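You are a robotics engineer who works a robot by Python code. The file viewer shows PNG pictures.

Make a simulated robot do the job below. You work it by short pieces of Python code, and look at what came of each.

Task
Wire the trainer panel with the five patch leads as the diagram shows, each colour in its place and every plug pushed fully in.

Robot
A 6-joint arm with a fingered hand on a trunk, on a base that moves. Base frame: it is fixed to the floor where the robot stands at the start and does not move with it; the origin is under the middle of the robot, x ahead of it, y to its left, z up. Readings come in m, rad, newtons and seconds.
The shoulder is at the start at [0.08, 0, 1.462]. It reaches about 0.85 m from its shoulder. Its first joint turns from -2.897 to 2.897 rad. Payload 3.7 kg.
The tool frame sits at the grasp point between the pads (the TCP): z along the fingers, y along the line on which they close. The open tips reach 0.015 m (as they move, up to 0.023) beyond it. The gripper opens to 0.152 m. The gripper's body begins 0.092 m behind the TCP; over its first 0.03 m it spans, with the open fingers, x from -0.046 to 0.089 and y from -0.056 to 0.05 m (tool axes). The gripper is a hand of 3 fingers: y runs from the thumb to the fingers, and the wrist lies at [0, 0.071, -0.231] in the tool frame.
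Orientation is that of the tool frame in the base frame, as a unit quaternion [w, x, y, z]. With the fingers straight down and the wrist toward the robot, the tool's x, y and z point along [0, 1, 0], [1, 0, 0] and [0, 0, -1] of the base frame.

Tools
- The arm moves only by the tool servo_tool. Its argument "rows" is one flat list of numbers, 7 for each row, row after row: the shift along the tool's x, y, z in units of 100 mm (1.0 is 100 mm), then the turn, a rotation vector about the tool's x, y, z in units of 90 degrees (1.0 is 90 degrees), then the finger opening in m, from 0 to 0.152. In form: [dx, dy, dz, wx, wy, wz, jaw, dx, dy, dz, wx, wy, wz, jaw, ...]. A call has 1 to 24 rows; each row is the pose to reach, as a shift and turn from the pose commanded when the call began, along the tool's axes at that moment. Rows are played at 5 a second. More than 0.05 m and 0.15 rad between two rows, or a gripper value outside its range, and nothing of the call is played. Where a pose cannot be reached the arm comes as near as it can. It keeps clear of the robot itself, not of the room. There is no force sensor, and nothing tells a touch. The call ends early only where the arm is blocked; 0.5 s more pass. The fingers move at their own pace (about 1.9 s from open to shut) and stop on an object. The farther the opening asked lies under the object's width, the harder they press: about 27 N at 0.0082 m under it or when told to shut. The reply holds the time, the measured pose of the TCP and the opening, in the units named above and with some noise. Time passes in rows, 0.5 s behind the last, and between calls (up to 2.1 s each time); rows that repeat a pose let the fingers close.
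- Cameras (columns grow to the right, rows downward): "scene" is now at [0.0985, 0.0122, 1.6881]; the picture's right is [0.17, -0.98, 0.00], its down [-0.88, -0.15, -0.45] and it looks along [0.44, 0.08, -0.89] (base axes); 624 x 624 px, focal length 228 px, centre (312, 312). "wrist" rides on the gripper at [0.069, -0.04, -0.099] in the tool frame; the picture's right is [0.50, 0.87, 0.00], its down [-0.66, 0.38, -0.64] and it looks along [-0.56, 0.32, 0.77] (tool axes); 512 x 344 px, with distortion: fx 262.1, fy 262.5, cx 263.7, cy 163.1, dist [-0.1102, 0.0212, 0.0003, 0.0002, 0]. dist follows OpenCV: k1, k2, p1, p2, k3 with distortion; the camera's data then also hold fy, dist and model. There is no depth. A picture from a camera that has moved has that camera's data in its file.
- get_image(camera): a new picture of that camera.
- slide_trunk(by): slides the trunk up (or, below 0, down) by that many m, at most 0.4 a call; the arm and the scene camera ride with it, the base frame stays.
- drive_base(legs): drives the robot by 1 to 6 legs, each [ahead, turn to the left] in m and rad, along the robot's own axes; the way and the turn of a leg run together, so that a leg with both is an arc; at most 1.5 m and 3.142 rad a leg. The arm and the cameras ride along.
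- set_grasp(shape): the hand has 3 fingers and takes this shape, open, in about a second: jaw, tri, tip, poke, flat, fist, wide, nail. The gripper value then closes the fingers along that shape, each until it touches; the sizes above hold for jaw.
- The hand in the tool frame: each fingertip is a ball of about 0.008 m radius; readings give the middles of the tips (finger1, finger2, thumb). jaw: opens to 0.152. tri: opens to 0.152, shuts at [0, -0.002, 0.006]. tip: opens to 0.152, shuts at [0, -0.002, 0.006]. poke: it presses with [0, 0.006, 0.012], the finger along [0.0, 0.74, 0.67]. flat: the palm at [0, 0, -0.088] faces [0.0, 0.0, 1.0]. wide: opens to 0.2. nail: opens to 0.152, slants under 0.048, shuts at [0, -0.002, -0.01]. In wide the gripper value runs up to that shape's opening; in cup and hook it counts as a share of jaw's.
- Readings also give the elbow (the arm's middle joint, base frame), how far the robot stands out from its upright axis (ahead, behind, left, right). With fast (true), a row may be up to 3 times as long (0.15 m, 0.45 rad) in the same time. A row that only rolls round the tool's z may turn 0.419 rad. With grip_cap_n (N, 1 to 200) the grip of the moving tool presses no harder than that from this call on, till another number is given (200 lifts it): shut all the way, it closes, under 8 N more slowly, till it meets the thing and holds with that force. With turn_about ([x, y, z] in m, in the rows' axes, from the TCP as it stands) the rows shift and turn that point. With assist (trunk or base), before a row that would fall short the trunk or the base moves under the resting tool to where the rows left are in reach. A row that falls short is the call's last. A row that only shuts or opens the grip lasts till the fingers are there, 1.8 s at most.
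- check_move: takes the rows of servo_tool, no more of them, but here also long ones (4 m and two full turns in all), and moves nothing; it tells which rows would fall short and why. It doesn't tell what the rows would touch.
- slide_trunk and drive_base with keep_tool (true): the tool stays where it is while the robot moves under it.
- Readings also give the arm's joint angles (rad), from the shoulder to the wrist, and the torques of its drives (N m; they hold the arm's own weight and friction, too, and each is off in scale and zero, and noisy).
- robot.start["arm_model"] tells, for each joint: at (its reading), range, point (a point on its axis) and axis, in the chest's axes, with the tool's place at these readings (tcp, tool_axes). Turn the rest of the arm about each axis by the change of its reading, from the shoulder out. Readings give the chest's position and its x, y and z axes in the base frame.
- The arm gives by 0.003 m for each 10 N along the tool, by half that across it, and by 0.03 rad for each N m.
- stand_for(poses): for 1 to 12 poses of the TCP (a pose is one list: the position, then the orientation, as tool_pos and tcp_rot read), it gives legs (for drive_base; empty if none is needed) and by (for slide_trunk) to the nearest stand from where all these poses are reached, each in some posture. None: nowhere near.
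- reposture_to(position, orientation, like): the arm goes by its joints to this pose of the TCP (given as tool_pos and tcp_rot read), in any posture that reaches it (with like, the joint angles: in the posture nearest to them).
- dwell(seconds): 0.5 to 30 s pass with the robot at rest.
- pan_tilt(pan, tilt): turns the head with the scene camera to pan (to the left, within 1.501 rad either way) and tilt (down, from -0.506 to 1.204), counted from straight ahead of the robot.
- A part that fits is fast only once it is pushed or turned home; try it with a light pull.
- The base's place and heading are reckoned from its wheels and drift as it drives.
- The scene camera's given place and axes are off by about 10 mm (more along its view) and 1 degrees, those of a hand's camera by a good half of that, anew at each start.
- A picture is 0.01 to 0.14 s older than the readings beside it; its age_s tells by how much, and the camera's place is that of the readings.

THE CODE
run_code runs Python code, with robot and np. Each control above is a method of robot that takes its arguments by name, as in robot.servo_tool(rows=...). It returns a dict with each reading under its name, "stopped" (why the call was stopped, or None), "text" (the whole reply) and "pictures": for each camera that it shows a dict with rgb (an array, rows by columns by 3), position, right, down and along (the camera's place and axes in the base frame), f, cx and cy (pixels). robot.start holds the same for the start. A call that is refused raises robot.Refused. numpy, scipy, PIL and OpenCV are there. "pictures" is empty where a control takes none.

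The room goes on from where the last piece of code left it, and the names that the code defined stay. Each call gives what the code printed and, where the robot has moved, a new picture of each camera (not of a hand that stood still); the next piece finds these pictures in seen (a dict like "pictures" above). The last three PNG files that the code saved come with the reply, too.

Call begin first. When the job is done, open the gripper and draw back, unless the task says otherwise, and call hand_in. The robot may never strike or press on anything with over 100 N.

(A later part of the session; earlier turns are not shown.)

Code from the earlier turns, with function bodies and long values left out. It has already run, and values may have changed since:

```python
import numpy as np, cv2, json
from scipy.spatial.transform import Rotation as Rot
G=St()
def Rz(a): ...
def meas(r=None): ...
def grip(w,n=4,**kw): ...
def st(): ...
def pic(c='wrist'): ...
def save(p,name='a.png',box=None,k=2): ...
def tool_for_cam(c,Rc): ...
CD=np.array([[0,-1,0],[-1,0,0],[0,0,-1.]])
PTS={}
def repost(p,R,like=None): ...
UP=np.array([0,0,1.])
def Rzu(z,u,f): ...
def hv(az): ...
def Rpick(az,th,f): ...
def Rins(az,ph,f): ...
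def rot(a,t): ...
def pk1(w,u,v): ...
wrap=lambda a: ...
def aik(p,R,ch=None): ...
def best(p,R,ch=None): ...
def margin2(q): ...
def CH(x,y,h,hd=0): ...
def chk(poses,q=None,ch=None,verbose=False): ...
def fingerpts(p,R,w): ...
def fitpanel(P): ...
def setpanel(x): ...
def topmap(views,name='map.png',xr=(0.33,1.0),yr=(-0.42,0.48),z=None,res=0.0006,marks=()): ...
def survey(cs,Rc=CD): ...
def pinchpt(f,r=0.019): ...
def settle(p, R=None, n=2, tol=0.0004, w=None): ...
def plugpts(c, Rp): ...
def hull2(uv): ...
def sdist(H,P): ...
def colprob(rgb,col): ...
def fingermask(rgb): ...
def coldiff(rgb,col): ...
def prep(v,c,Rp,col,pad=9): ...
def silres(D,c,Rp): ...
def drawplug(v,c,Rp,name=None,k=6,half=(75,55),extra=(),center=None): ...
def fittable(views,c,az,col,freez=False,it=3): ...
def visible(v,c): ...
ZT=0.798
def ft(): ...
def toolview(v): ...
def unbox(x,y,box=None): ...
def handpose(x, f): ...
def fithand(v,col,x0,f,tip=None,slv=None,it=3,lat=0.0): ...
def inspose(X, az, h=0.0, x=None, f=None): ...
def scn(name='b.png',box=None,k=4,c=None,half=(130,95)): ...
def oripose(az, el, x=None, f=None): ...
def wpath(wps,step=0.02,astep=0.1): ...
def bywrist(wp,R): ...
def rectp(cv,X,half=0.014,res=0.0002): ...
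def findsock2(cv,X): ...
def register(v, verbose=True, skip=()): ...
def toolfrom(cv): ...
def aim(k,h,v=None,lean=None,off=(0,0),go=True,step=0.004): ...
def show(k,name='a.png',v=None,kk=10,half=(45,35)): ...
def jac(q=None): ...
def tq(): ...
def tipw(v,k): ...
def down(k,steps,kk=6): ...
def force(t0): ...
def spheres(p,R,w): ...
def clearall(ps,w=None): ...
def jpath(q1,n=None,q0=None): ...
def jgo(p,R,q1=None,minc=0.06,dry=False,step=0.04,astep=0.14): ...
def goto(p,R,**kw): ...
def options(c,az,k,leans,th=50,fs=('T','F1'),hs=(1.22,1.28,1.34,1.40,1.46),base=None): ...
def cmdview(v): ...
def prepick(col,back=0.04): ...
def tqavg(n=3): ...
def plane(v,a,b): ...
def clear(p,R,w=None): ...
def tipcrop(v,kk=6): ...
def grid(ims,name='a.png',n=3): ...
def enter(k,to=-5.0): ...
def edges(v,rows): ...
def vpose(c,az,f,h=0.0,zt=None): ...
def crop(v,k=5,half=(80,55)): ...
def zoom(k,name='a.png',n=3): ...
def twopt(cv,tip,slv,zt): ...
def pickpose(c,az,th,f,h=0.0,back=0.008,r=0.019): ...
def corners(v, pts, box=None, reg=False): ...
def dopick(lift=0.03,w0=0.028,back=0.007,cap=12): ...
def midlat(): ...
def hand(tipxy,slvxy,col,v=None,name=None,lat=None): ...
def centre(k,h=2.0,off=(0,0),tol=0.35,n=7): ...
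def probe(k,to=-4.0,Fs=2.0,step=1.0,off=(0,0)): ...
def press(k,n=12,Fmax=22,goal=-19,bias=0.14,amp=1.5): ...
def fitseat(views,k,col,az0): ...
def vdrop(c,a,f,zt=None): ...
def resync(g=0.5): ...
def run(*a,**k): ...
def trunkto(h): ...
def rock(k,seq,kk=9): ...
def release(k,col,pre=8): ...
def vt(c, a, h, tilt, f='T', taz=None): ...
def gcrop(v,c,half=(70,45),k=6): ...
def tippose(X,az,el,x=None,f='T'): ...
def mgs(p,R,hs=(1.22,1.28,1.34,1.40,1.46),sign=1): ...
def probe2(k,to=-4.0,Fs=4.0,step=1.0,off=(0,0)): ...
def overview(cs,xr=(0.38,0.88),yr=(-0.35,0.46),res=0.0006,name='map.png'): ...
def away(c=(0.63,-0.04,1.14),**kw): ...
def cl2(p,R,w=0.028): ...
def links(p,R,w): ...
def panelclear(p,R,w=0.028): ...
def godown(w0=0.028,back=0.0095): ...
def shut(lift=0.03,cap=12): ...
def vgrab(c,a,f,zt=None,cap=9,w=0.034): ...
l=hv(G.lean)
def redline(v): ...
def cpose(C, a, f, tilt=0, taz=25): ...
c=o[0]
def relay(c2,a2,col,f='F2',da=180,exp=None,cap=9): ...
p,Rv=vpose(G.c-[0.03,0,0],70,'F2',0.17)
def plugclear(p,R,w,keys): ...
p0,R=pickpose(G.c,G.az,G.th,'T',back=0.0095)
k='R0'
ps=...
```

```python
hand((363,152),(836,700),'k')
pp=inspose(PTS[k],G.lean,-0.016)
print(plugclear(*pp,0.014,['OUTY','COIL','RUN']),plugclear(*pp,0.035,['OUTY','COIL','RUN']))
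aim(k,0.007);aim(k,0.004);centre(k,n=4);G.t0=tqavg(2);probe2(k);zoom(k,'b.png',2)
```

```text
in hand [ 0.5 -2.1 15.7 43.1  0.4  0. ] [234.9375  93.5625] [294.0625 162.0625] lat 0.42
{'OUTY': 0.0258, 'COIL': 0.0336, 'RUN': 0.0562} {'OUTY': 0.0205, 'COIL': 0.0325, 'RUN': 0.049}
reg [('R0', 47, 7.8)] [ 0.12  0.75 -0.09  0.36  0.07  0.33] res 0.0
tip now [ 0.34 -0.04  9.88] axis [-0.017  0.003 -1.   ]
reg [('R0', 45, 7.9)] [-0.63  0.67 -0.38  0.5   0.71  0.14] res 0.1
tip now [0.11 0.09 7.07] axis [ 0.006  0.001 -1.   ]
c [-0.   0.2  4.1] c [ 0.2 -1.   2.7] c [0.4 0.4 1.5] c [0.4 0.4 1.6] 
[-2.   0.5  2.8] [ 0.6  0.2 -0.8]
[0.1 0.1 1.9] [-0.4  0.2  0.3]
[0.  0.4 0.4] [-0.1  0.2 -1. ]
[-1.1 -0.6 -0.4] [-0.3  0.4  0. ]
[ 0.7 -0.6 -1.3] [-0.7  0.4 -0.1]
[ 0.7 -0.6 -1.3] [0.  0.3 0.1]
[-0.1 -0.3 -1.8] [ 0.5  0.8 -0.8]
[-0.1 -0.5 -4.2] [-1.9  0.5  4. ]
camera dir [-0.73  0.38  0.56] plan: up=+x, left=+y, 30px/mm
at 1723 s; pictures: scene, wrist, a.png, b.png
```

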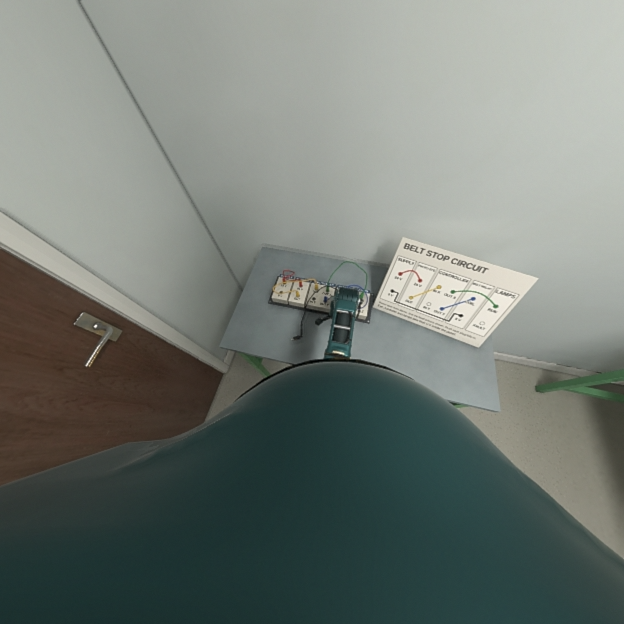

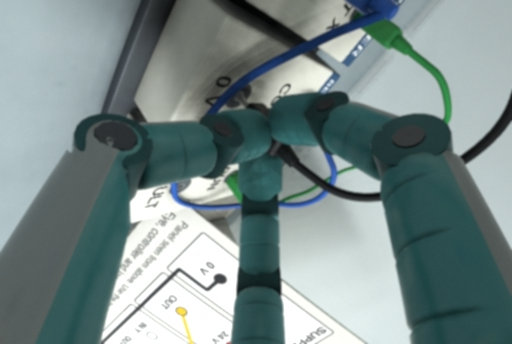

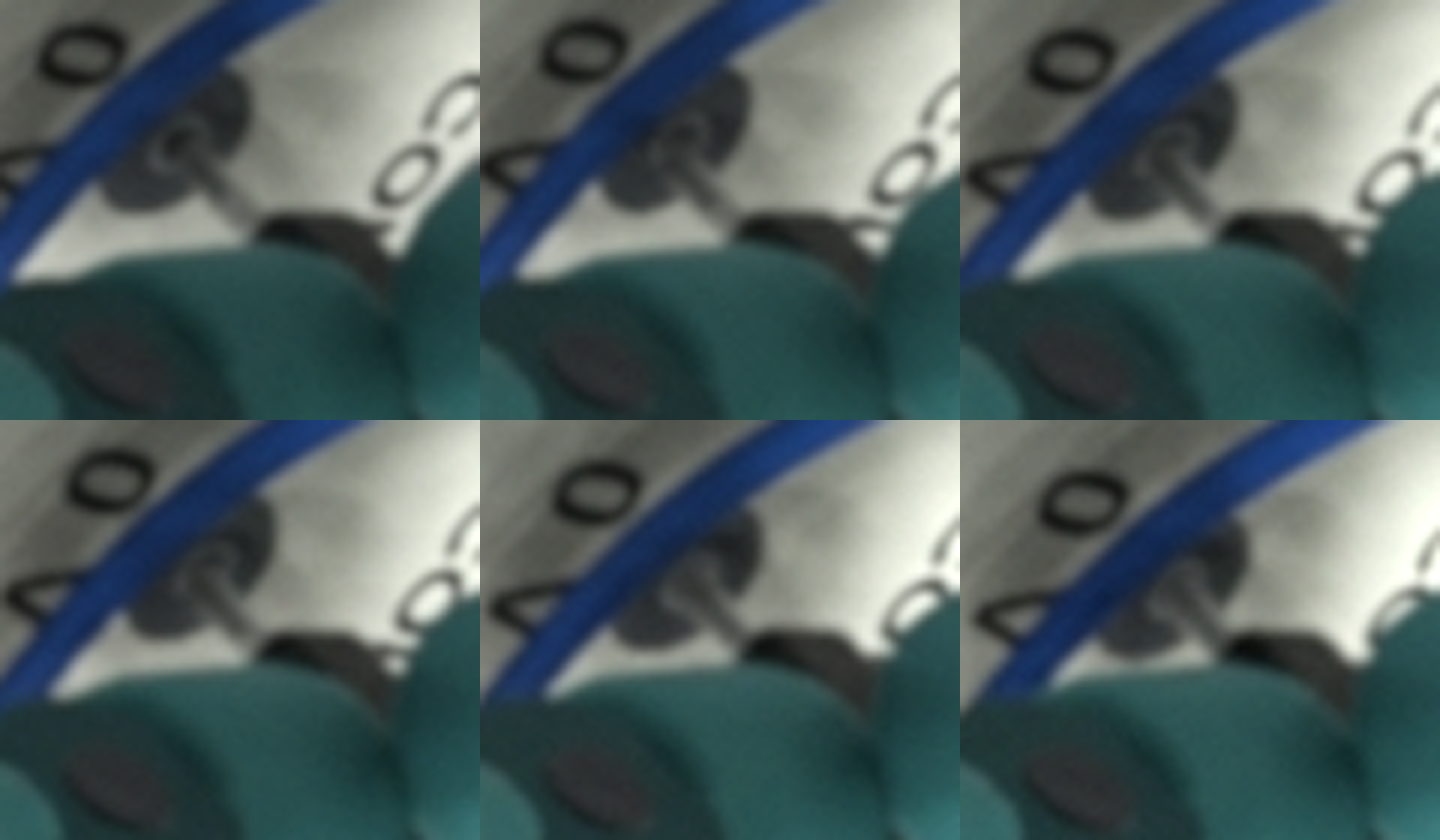

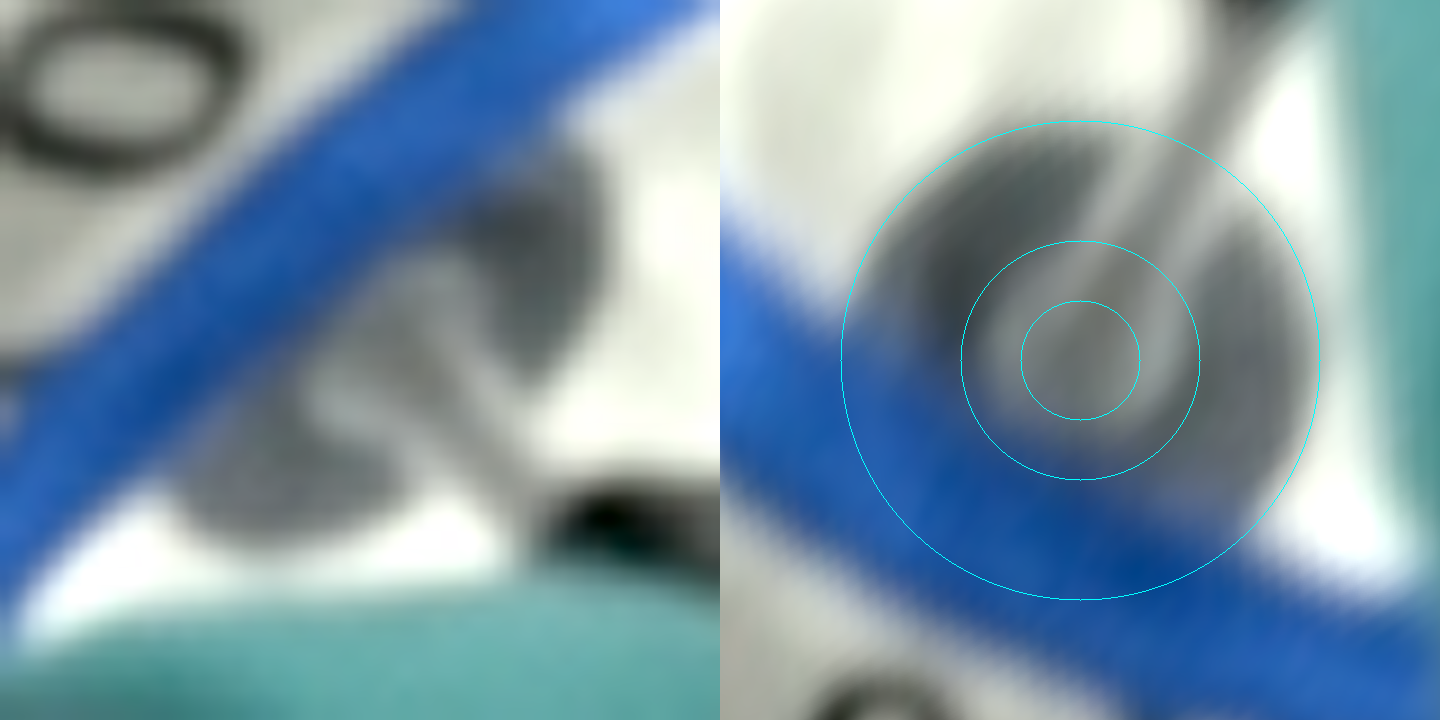

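```python
z4=meas()[0][2] if False else None
press(k,4,Fmax=14);grip(0.003,2,grip_cap_n=19);press(k,9,Fmax=22,goal=-15.3)
```

```text
0 [-0.1 -0.5 -4.2] [-1.9  0.5  4. ] 0.0139
1 [-1.6 -0.2 -5.5] [-0.5  0.7  4.3] 0.0139
2 [-0.9  0.5 -6.6] [-0.9  0.4  3.8] 0.0139
3 [ 0.1  0.2 -8.3] [0.8 0.1 2.3] 0.0139
[[11.4, 7.0, 4.4], [-12.2, 6.3, 5.4], [0.3, -4.4, -0.7]]
0 [  0.4  -0.6 -10.2] [-0.4  0.1  5.7] 0.0139
1 [ -0.2   0.4 -10. ] [-1.5  0.4  8.9] 0.014
2 [ -0.8   1.  -10.7] [-2.9  0.3 12.9] 0.0138
3 [  0.4   0.2 -13.9] [-4.5 -0.  12.1] 0.0138
4 [  0.5  -0.  -15. ] [-2.4 -0.3 12.7] 0.0133
5 [ -0.7   0.6 -15.4] [-0.8 -0.5 13.7] 0.0128
[[11.0, 6.1, 3.8], [-10.5, 7.3, 3.8], [0.0, -2.5, -0.6]]
at 1732 s; pictures: scene, wrist, a.png
```

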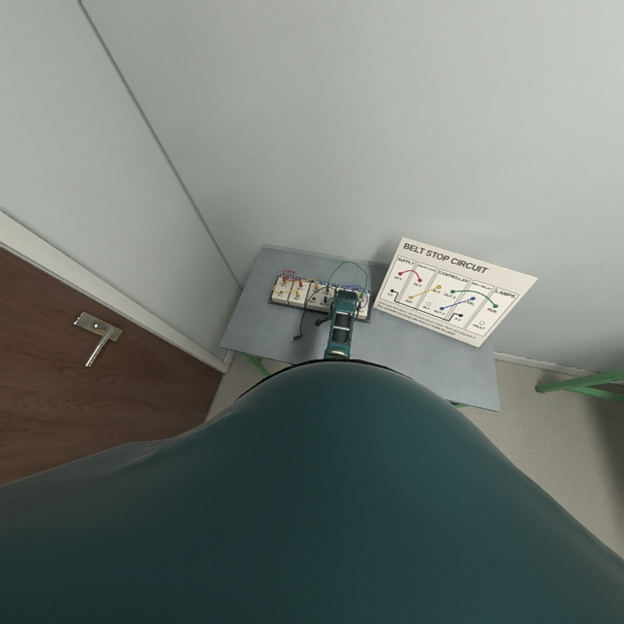

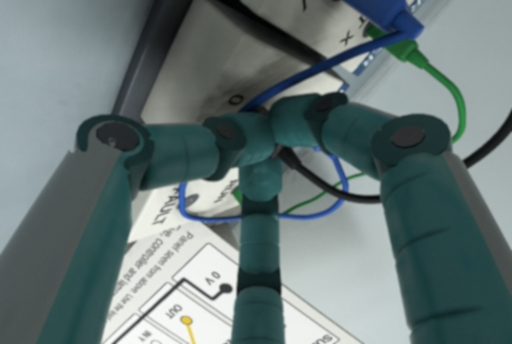

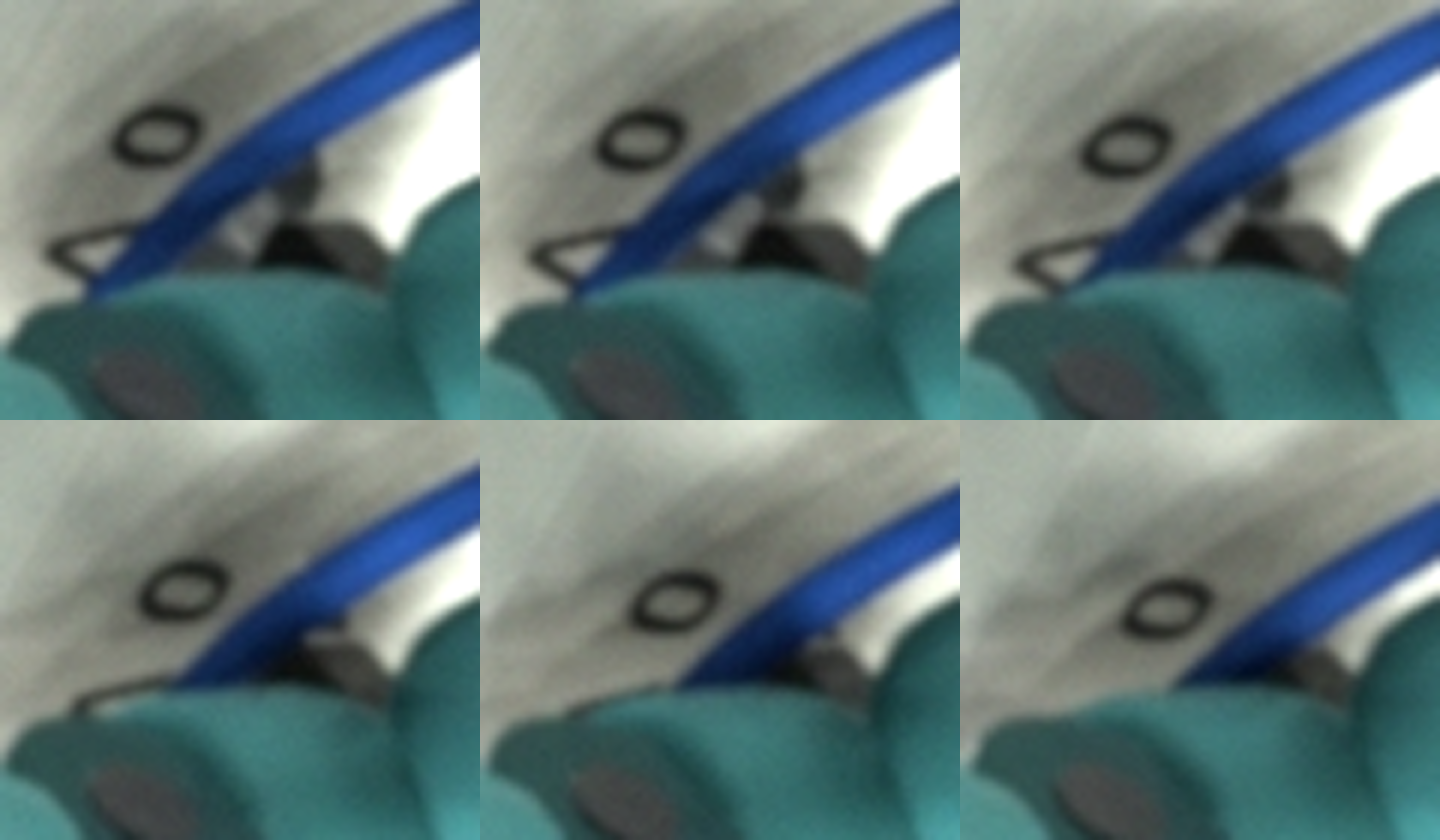

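```python
F=force(G.t0)[2]; print(F); e=max(0,(17-F)/3.5); rock(k,[(0,0,-1.5-e*0.5),(1,0,-2.5-e),(0,1,-3-e),(-1,0,-3-e),(0,-1,-3-e),(0,0,-2-e)]); print(ft())
```

```text
15.723289365703957
(0, 0, np.float64(-1.6823872334708632)) [  0.7  -0.6 -17.1] [-1.8 -0.8 17.4]
(1, 0, np.float64(-2.8647744669417263)) [  1.7  -0.7 -16.9] [-3.9 -0.8 20.7]
(0, 1, np.float64(-3.3647744669417263)) [  1.1   0.1 -16.7] [-3.  -1.6 22.1]
(-1, 0, np.float64(-3.3647744669417263)) [  0.5   0.  -16.9] [-1.4 -1.  19.8]
(0, -1, np.float64(-3.3647744669417263)) [  0.2   0.4 -16.8] [-3.6 -0.2 20.9]
(0, 0, np.float64(-2.3647744669417263)) [  0.    0.3 -16.6] [-4.4 -0.3 21.2]
[[11.0, 6.1, 3.8], [-12.5, 6.7, 3.4], [-0.5, -1.4, -1.0]]
at 1736 s; pictures: scene, wrist, a.png
```

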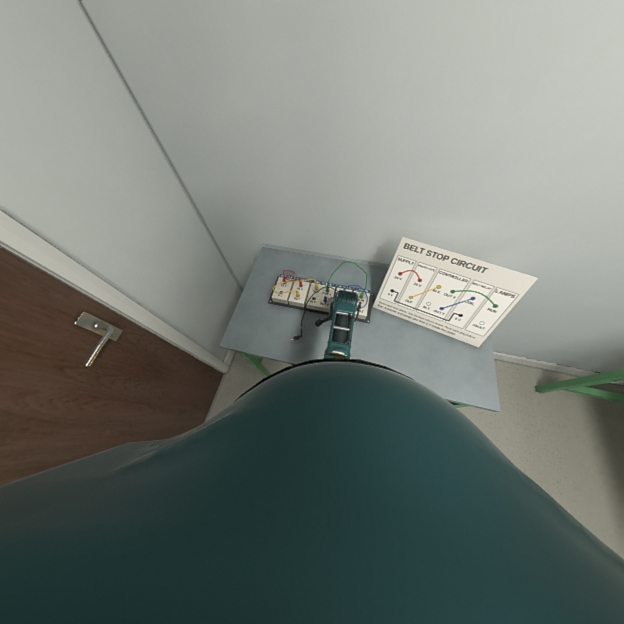

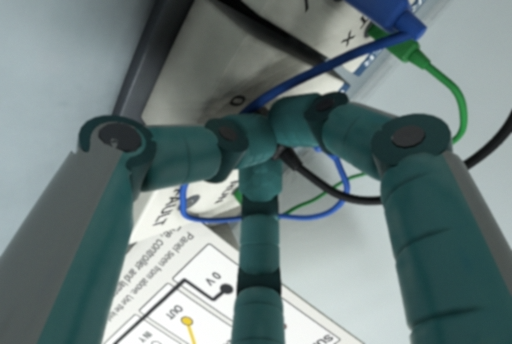

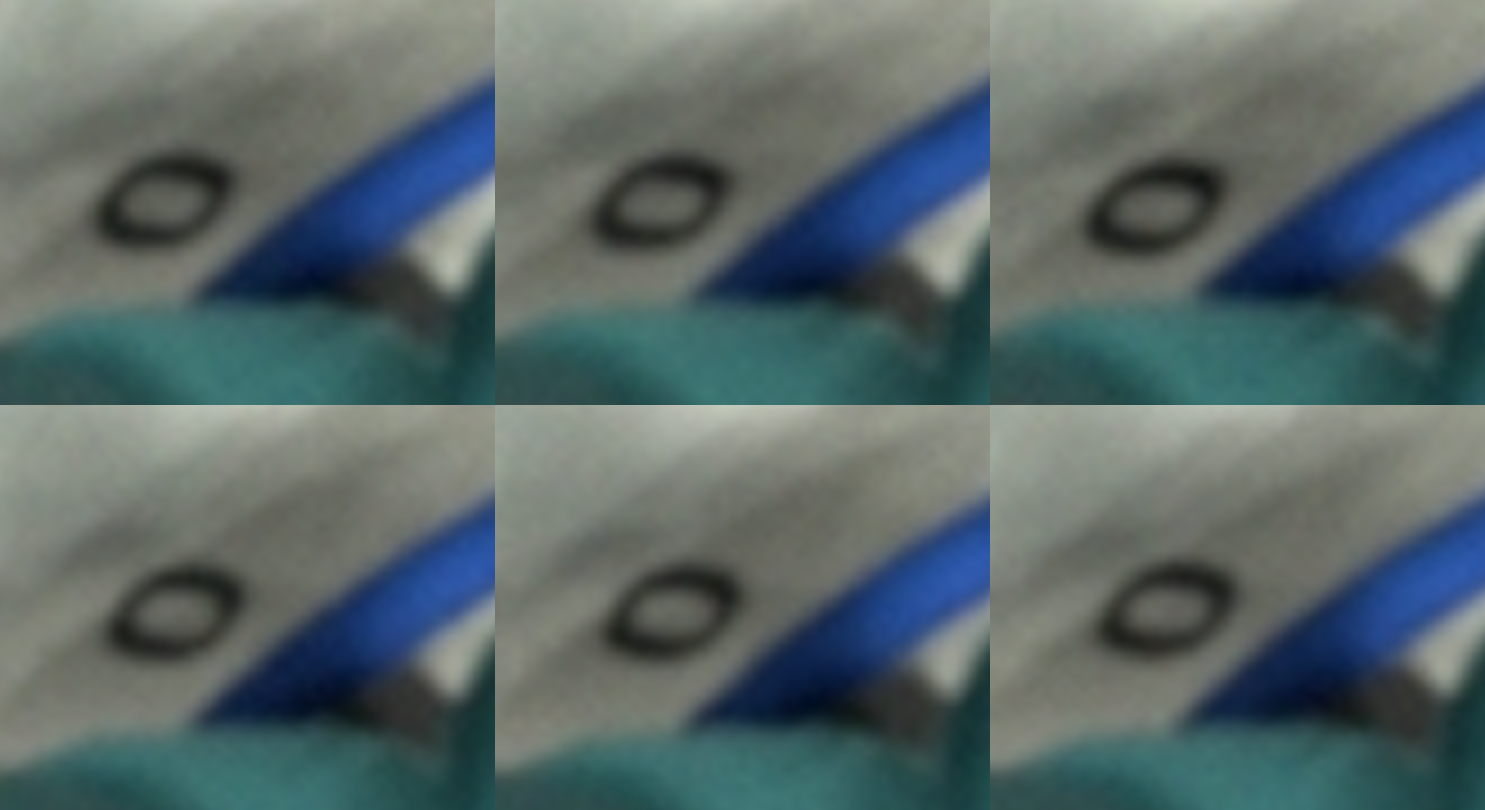

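```python
release(k,'k')
```

```text
unloaded [ -0.3   0.4 -15.6] [ 1.3 -0.6  8. ] [[11.0, 6.1, 3.8], [-12.5, 6.7, 3.4], [-0.5, -1.4, -1.0]]
cap6 [  0.4  -1.3 -16.4] [-0.4 -0.7  9.4] [[11.7, 7.0, 5.1], [-12.3, 7.2, 5.3], [1.0, -6.7, 3.3]]
cap2 [ -1.6   0.2 -16.5] [-0.2 -0.3  7.1] [[12.0, 7.8, 6.4], [-13.5, 8.2, 6.1], [0.3, -8.3, 3.6]]
open [  0.7   0.6 -12.7] [ 1.8  0.5 12.3] [[16.6, 10.2, 6.2], [-17.0, 10.3, 5.9], [0.1, -14.6, 4.3]]
up [-2.8  0.6 -1.4] [-0.3  1.4  4.9] [[17.8, 10.9, 6.1], [-18.1, 10.0, 5.8], [0.0, -30.1, 7.9]]
back [-19.2  -0.4  15.3] [-0.6  0.3  0.7] [[22.4, 13.3, 6.0], [-22.1, 13.0, 6.4], [0.1, -25.9, 6.4]]
at 1748 s; pictures: scene, wrist, b.png, a.png
```

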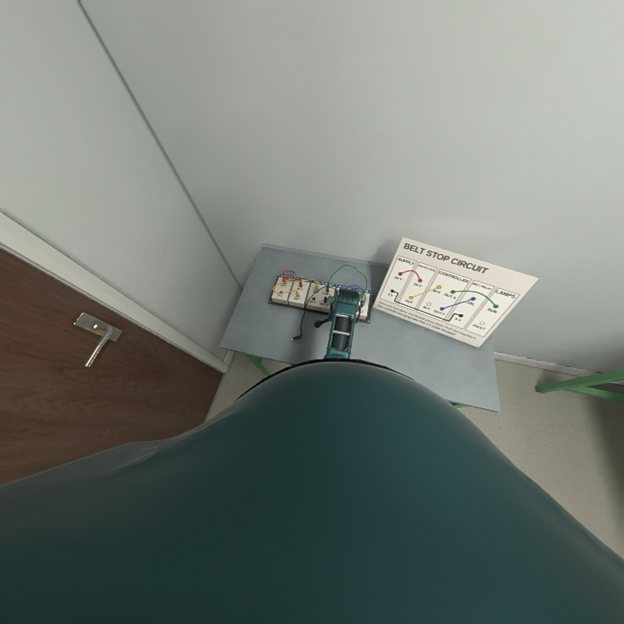

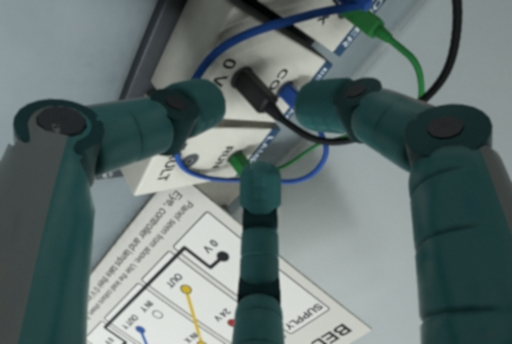

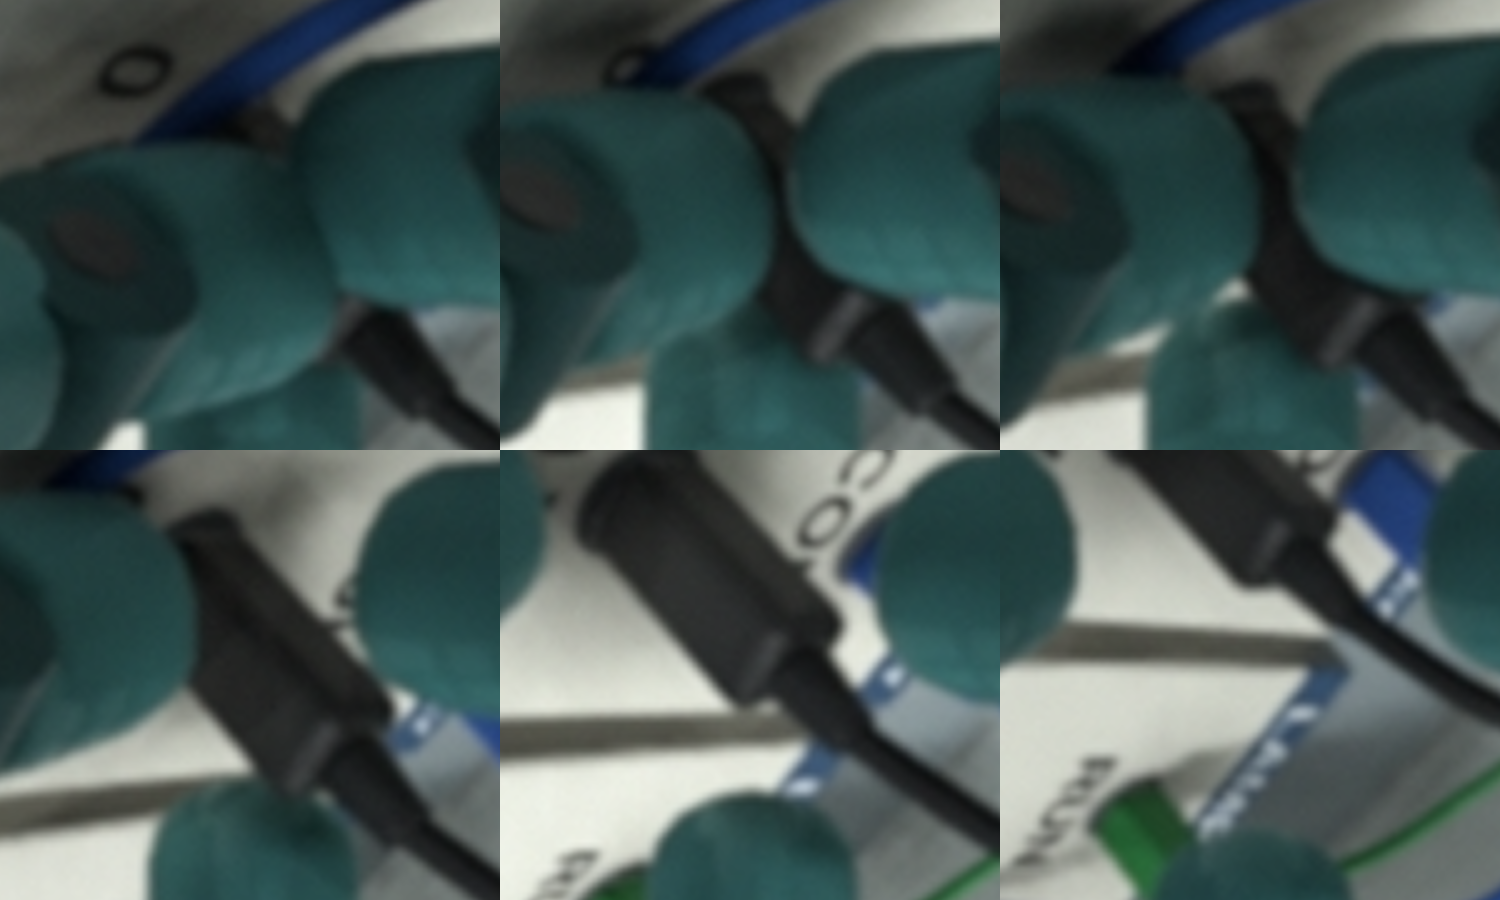

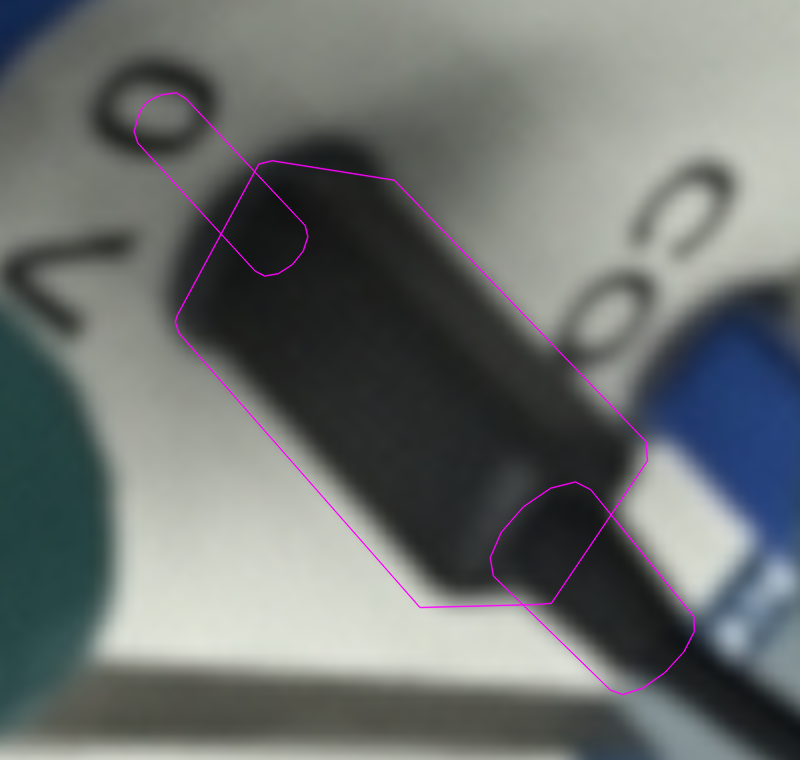

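```python
l=hv(G.lean);run([(G.p+0.03*l+[0,-0.003,0.03],G.R),(G.p+0.05*l+[0,-0.03,0.07],G.R),(G.p+0.04*l+[0,-0.04,0.12],G.R)],step=0.012,minc=0.0)
c=(0.58,0.10,1.19);p,R=tool_for_cam(c,CD);ps=jgo(p,R,dry=True)
jgo(p,R,minc=0.1);vs=overview([c],xr=(0.38,0.80),yr=(-0.15,0.42),res=0.0005)
scn('a.png',c=np.array([0.58,0.05,0.82]),half=(100,60),k=6)
```

```text
n 14 margin -0.09 jump 0.06 [ 0.16  0.13  0.    2.02  0.02 -2.09 -0.2 ] {'table': 0.067, 'panel': 0.03, 'card': 0.134, 'wall': 0.28, 'left': 0.507}
Traceback (most recent call last):
  File "code256", line 1, in <module>
    l=hv(G.lean);run([(G.p+0.03*l+[0,-0.003,0.03],G.R),(G.p+0.05*l+[0,-0.03,0.07],G.R),(G.p+0.04*l+[0,-0.04,0.12],G.R)],step=0.012,minc=0.0)
                 ~~~^^^^^^^^^^^^^^^^^^^^^^^^^^^^^^^^^^^^^^^^^^^^^^^^^^^^^^^^^^^^^^^^^^^^^^^^^^^^^^^^^^^^^^^^^^^^^^^^^^^^^^^^^^^^^^^^^^^^^^^^
  File "code95", line 6, in run
    r=_run(*a,**k)
  File "code55", line 41, in run
    if e or j>0.8 or min(cl.values())<minc: raise Exception('path fails')
                                            ^^^^^^^^^^^^^^^^^^^^^^^^^^^^^
Exception: path fails
at 1748 s; pictures: none, as the robot has not moved
```

```python
l=hv(G.lean);Q=lambda d:Rot.from_rotvec(np.radians(d)*np.cross(l,UP)).as_matrix()
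print(G.R[:,2],(Q(20)@G.R)[:,2])
ps=[(G.p+0.03*l+[0,-0.003,0.03],G.R),(G.p+0.055*l+[0,-0.025,0.06],Q(12)@G.R),(G.p+0.06*l+[0,-0.04,0.12],Q(35)@G.R)]
run(ps,step=0.012,astep=0.08,minc=0.0)
c=(0.58,0.10,1.19);p,R=tool_for_cam(c,CD)
jgo(p,R,minc=0.1);vs=overview([c],xr=(0.38,0.80),yr=(-0.15,0.42),res=0.0005)
scn('a.png',c=np.array([0.58,0.05,0.82]),half=(100,60),k=6)
```

```text
[ 0.6832  0.0416 -0.7291] [ 0.393   0.0264 -0.9192]
n 14 margin -0.58 jump 0.1 [ 0.1   0.48  0.    1.56 -0.14 -2.59 -0.25] {'table': 0.067, 'panel': 0.03, 'card': 0.134, 'wall': 0.271, 'left': 0.507}
Traceback (most recent call last):
  File "code257", line 4, in <module>
    run(ps,step=0.012,astep=0.08,minc=0.0)
    ~~~^^^^^^^^^^^^^^^^^^^^^^^^^^^^^^^^^^^
  File "code95", line 6, in run
    r=_run(*a,**k)
  File "code55", line 41, in run
    if e or j>0.8 or min(cl.values())<minc: raise Exception('path fails')
                                            ^^^^^^^^^^^^^^^^^^^^^^^^^^^^^
Exception: path fails
at 1748 s; pictures: none, as the robot has not moved
```

```python
ps=[(G.p+0.03*l+[0,-0.003,0.03],G.R),(G.p+0.05*l+[0,-0.025,0.06],Q(-5)@G.R),(G.p+0.05*l+[0,-0.04,0.11],Q(-14)@G.R)]
run(ps,step=0.012,astep=0.08,minc=0.0)
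c=(0.58,0.10,1.19);p,R=tool_for_cam(c,CD)
jgo(p,R,minc=0.1);vs=overview([c],xr=(0.38,0.80),yr=(-0.15,0.42),res=0.0005)
scn('a.png',c=np.array([0.58,0.05,0.82]),half=(100,60),k=6)
```

```text
n 13 margin 0.25 jump 0.06 [ 0.2  -0.08  0.    2.09  0.08 -1.72 -0.23] {'table': 0.067, 'panel': 0.03, 'card': 0.134, 'wall': 0.28, 'left': 0.507}
jgo n 30 {'table': 0.169, 'panel': 0.137, 'card': 0.189, 'wall': 0.291, 'left': 0.436} box [ 0.58 -0.04  1.01] [0.62 0.1  1.06] [-0.17 -0.14  0.    2.26  0.51 -1.05  2.03]
at 1761 s; pictures: scene, wrist, map.png, a.png
```

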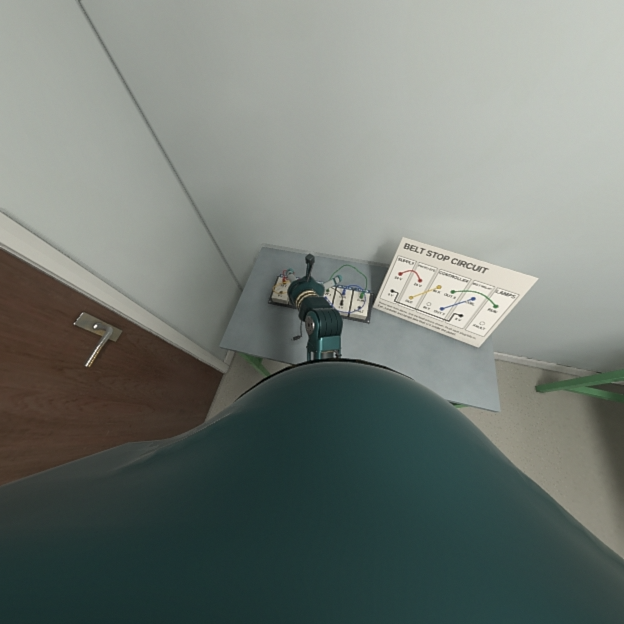

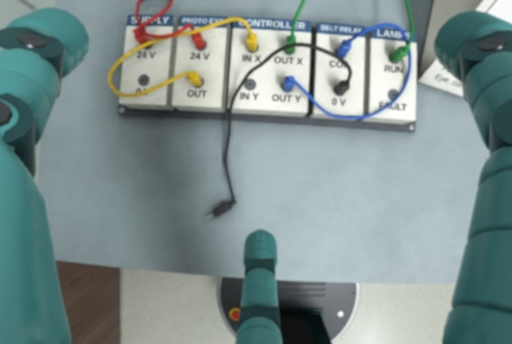

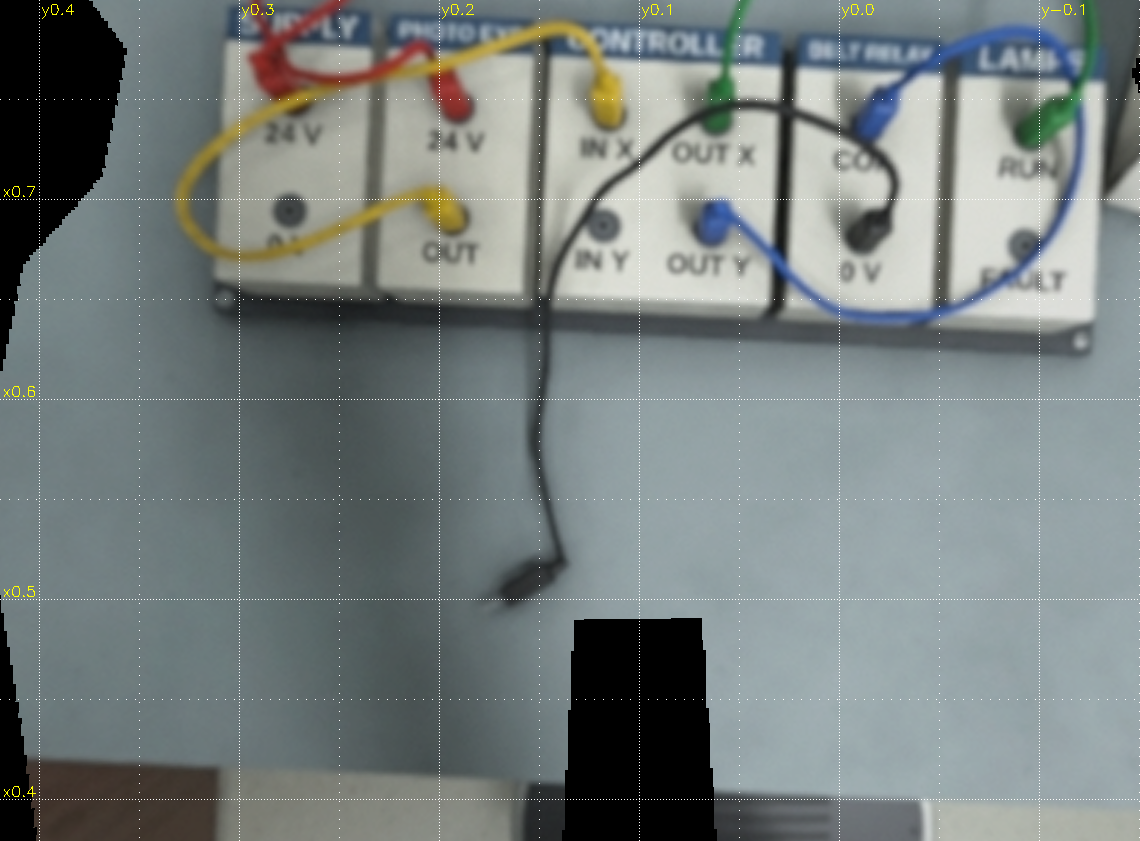

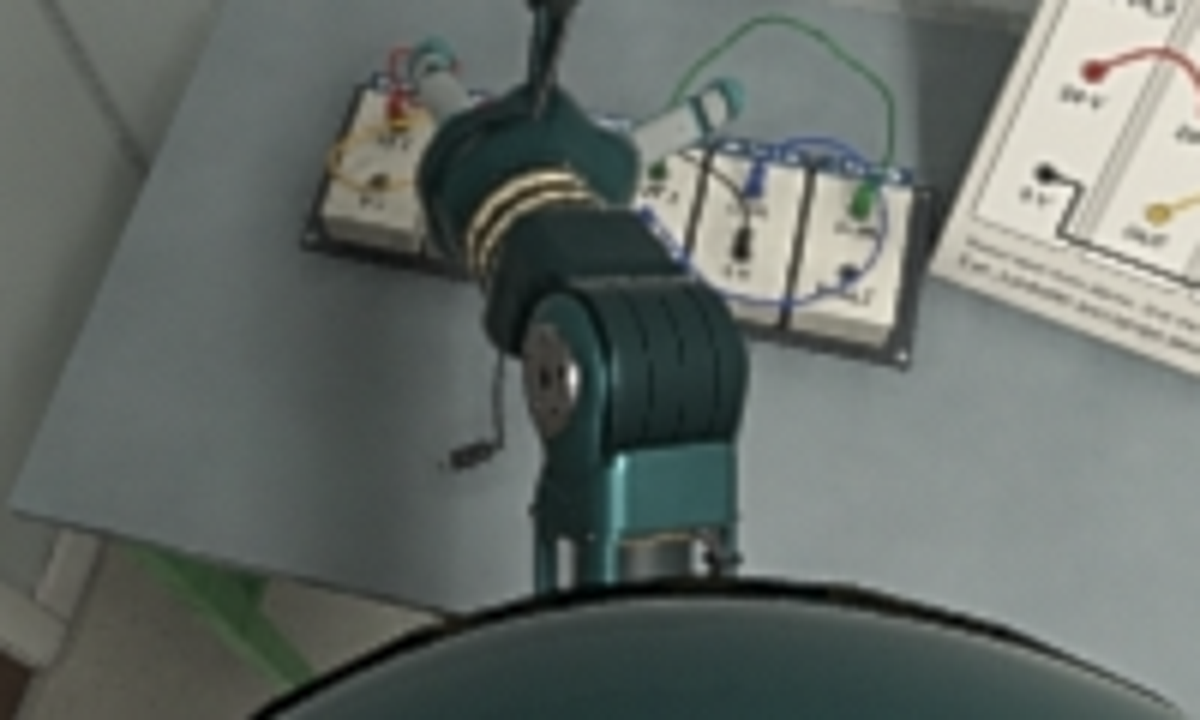

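```python
G.c=np.array([0.508,0.158,ZT+0.006]);G.az=118
hs=(1.34,1.39,1.45)
for f in ('T','F1','F2'):
    for da in (0,180):
        print(f,da,mgs(*vpose(G.c,118+da,f,0),hs=hs),mgs(*vpose(G.c,118+da,f,0.05),hs=hs),mgs(*vpose((0.555,0.265),92+da,f,0),hs=hs))
for cc in [(0.555,0.265),(0.56,0.25)]:
  for az in (85,95,105):
    pp=pickpose(cc,az,49,'T',back=0.0095);print(cc,az,mgs(*pp,hs=(1.28,1.31,1.34,1.37)),panelclear(*pp))
print(G.r['joint angles'])
```

```text
T 0 [(-0.41, 1.3, -0.0), (-0.2, 1.1, -0.0), (0.12, 0.6, -0.0)] [(-0.59, 1.5, -0.1), (-0.41, 1.3, -0.0), (-0.16, 1.0, -0.0)] [(0.01, 0.6, 0.5), None, None]
T 180 [(-0.09, 1.9, 3.1), (-0.08, 1.7, 3.1), (-0.07, 1.5, 3.1)] [(-0.09, 2.1, 3.1), (-0.09, 1.9, 3.1), (-0.08, 1.7, 3.1)] [(0.57, 1.5, -2.4), (0.66, 1.3, -2.3), (0.82, 1.0, -2.2)]
F1 0 [(0.45, 1.7, -2.0), (0.6, 1.6, -1.9), (0.78, 1.3, -1.8)] [(0.3, 1.9, -2.2), (0.45, 1.7, -2.0), (0.63, 1.5, -1.9)] [(0.26, 1.1, -1.5), (0.44, 0.8, -1.3), None]
F1 180 [(-0.18, 1.5, 1.1), (-0.02, 1.3, 1.0), (0.21, 1.0, 0.9)] [(-0.31, 1.6, 1.3), (-0.18, 1.5, 1.1), (0.02, 1.2, 1.0)] [(0.3, 1.2, 1.6), (0.46, 0.9, 1.4), None]
F2 0 [(0.4, 1.7, 2.0), (0.55, 1.6, 1.9), (0.73, 1.3, 1.7)] [(0.26, 1.9, 2.1), (0.4, 1.7, 2.0), (0.58, 1.5, 1.8)] [(0.45, 1.5, 2.6), (0.53, 1.3, 2.5), (0.68, 1.0, 2.3)]
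F2 180 [(-0.14, 1.5, -1.2), (0.02, 1.3, -1.1), (0.24, 1.0, -0.9)] [(-0.28, 1.7, -1.3), (-0.14, 1.5, -1.2), (0.05, 1.3, -1.0)] [(-0.05, 0.6, -0.5), None, None]
(0.555, 0.265) 85 [(0.62, 1.4, 1.6), (0.62, 1.3, 1.5), (0.62, 1.1, 1.3), (0.62, 0.9, 1.2)] 0.0372
(0.555, 0.265) 95 [(0.44, 1.2, 1.5), (0.44, 1.1, 1.4), (0.44, 0.9, 1.2), (0.45, 0.5, 1.0)] 0.0272
(0.555, 0.265) 105 [(0.28, 1.0, 1.4), (0.28, 0.8, 1.3), (0.31, 0.4, 1.0), None] 0.0187
(0.56, 0.25) 85 [(0.58, 1.4, 1.6), (0.58, 1.3, 1.5), (0.58, 1.1, 1.3), (0.58, 0.9, 1.2)] 0.0315
(0.56, 0.25) 95 [(0.4, 1.2, 1.5), (0.4, 1.0, 1.4), (0.41, 0.8, 1.2), (0.42, 0.5, 1.0)] 0.0214
(0.56, 0.25) 105 [(0.24, 1.0, 1.4), (0.25, 0.7, 1.3), None, None] 0.013
[-0.168, -0.136, 0.0, 2.267, 0.513, -1.052, 2.026]
at 1761 s; pictures: none, as the robot has not moved
```

```python
for a in (275,280,285,290):
    print(a,[mgs(*vpose(G.c,a,'T',h),hs=(1.39,1.45)) for h in (0,0.04,0.15)])
p,R=vpose(G.c,280,'T',0.20);ps=jgo(p,R,dry=True);print(np.array([a for a,b in ps])[::6].round(3))
print(mgs(*pickpose(G.c,118,49,'T',back=0.0095),hs=(1.28,1.31,1.34)))
```

```text
275 [[(0.37, 1.7, -2.6), (0.47, 1.5, -2.5)], [(0.32, 1.9, -2.7), (0.4, 1.6, -2.6)], [(0.2, 2.2, -2.8), (0.27, 2.0, -2.7)]]
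280 [[(0.26, 1.7, -2.7), (0.34, 1.5, -2.7)], [(0.22, 1.9, -2.8), (0.28, 1.6, -2.7)], [(0.12, 2.2, -2.9), (0.17, 2.0, -2.8)]]
285 [[(0.13, 1.7, -2.9), (0.19, 1.5, -2.8)], [(0.11, 1.9, -2.9), (0.15, 1.7, -2.9)], [(0.04, 2.2, -3.0), (0.07, 2.0, -2.9)]]
290 [[(0.01, 1.7, -3.0), (0.04, 1.5, -3.0)], [(-0.01, 1.9, -3.0), (0.02, 1.7, -3.0)], [(-0.04, 2.2, -3.0), (-0.03, 2.0, -3.0)]]
jgo n 50 {'table': 0.184, 'panel': 0.166, 'card': 0.263, 'wall': 0.258, 'left': 0.274} box [0.5  0.09 1.02] [0.64 0.26 1.17] [-0.52  0.08  0.    2.15 -0.22 -1.57 -2.87]
[[0.589 0.096 1.067]
 [0.622 0.09  1.104]
 [0.64  0.118 1.145]
 [0.636 0.171 1.167]
 [0.612 0.225 1.159]
 [0.575 0.259 1.123]
 [0.536 0.259 1.075]
 [0.51  0.224 1.034]
 [0.503 0.167 1.016]]
[(-0.15, 1.0, 1.4), (-0.12, 0.8, 1.2), (-0.03, 0.3, 0.9)]
at 1761 s; pictures: none, as the robot has not moved
```

```python
grip(0.04,5);jgo(p,R,minc=0.1)
p,R=vpose(G.c,287,'T',0.045);run([(p,R)],step=0.02,w=0.04);grip(0.04,2);G.v=pic();drawplug(G.v,G.c,Rz(G.az),'a.png',half=(90,60));
```

```text
jgo n 50 {'table': 0.197, 'panel': 0.191, 'card': 0.295, 'wall': 0.275, 'left': 0.307} box [0.5  0.09 1.02] [0.64 0.26 1.17] [-0.52  0.08  0.    2.15 -0.22 -1.57 -2.87]
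n 8 margin 0.09 jump 0.08 [-0.49 -0.03  0.    1.67 -0.15 -0.96 -2.91] {'table': 0.045, 'panel': 0.093, 'card': 0.279, 'wall': 0.349, 'left': 0.384}
at 1779 s; pictures: scene, wrist, a.png
```

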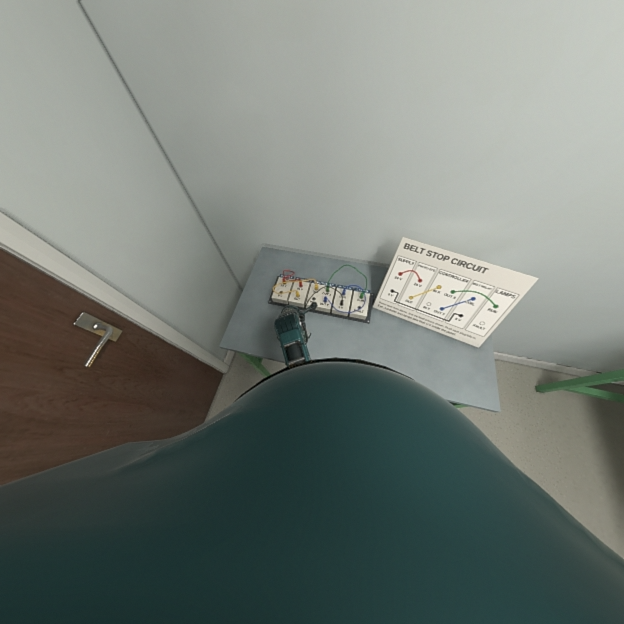

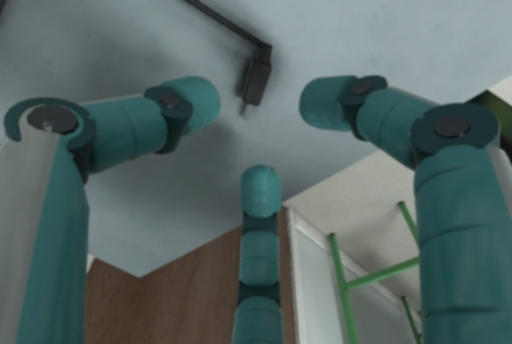

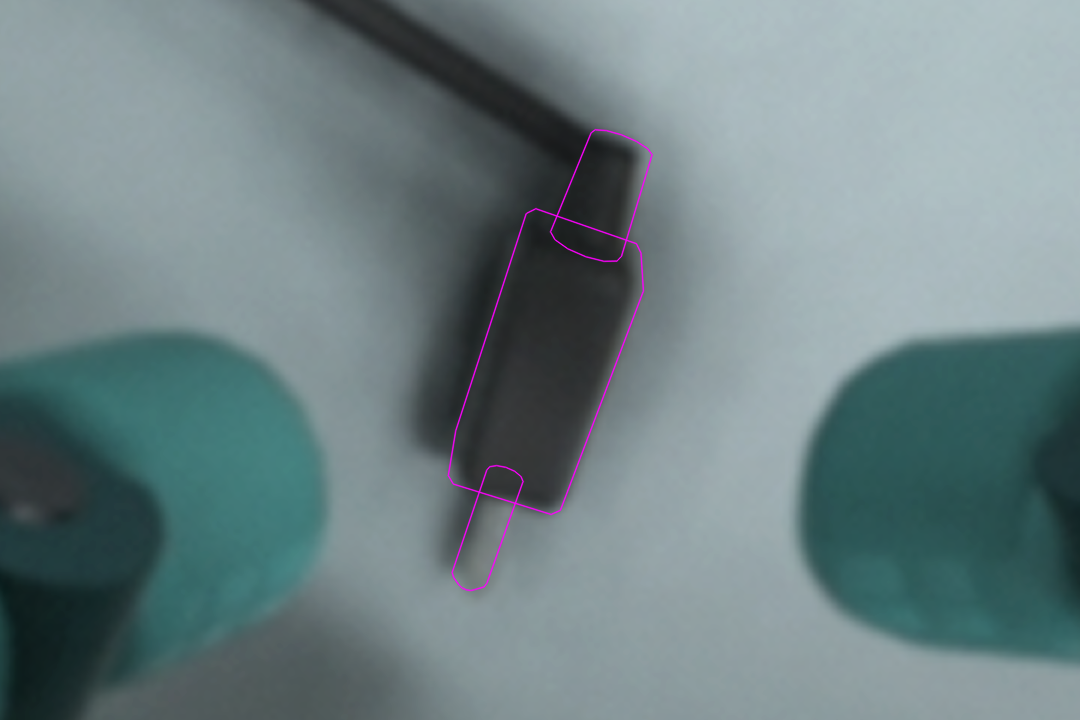

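```python
im=vgrab(G.c,288,'T',ZT,cap=9,w=0.03);save(im,'a.png',k=1)
```

```text
[ 0.1 -0.1 -2.3]
0.0157 [[10.4, 6.6, 4.1], [-11.2, 6.7, 4.9], [0.3, -16.4, 5.9]]
0.0161 [[10.4, 6.6, 4.1], [-11.2, 6.7, 4.9], [0.3, -16.4, 5.9]]
at 1786 s; pictures: scene, wrist, a.png
```

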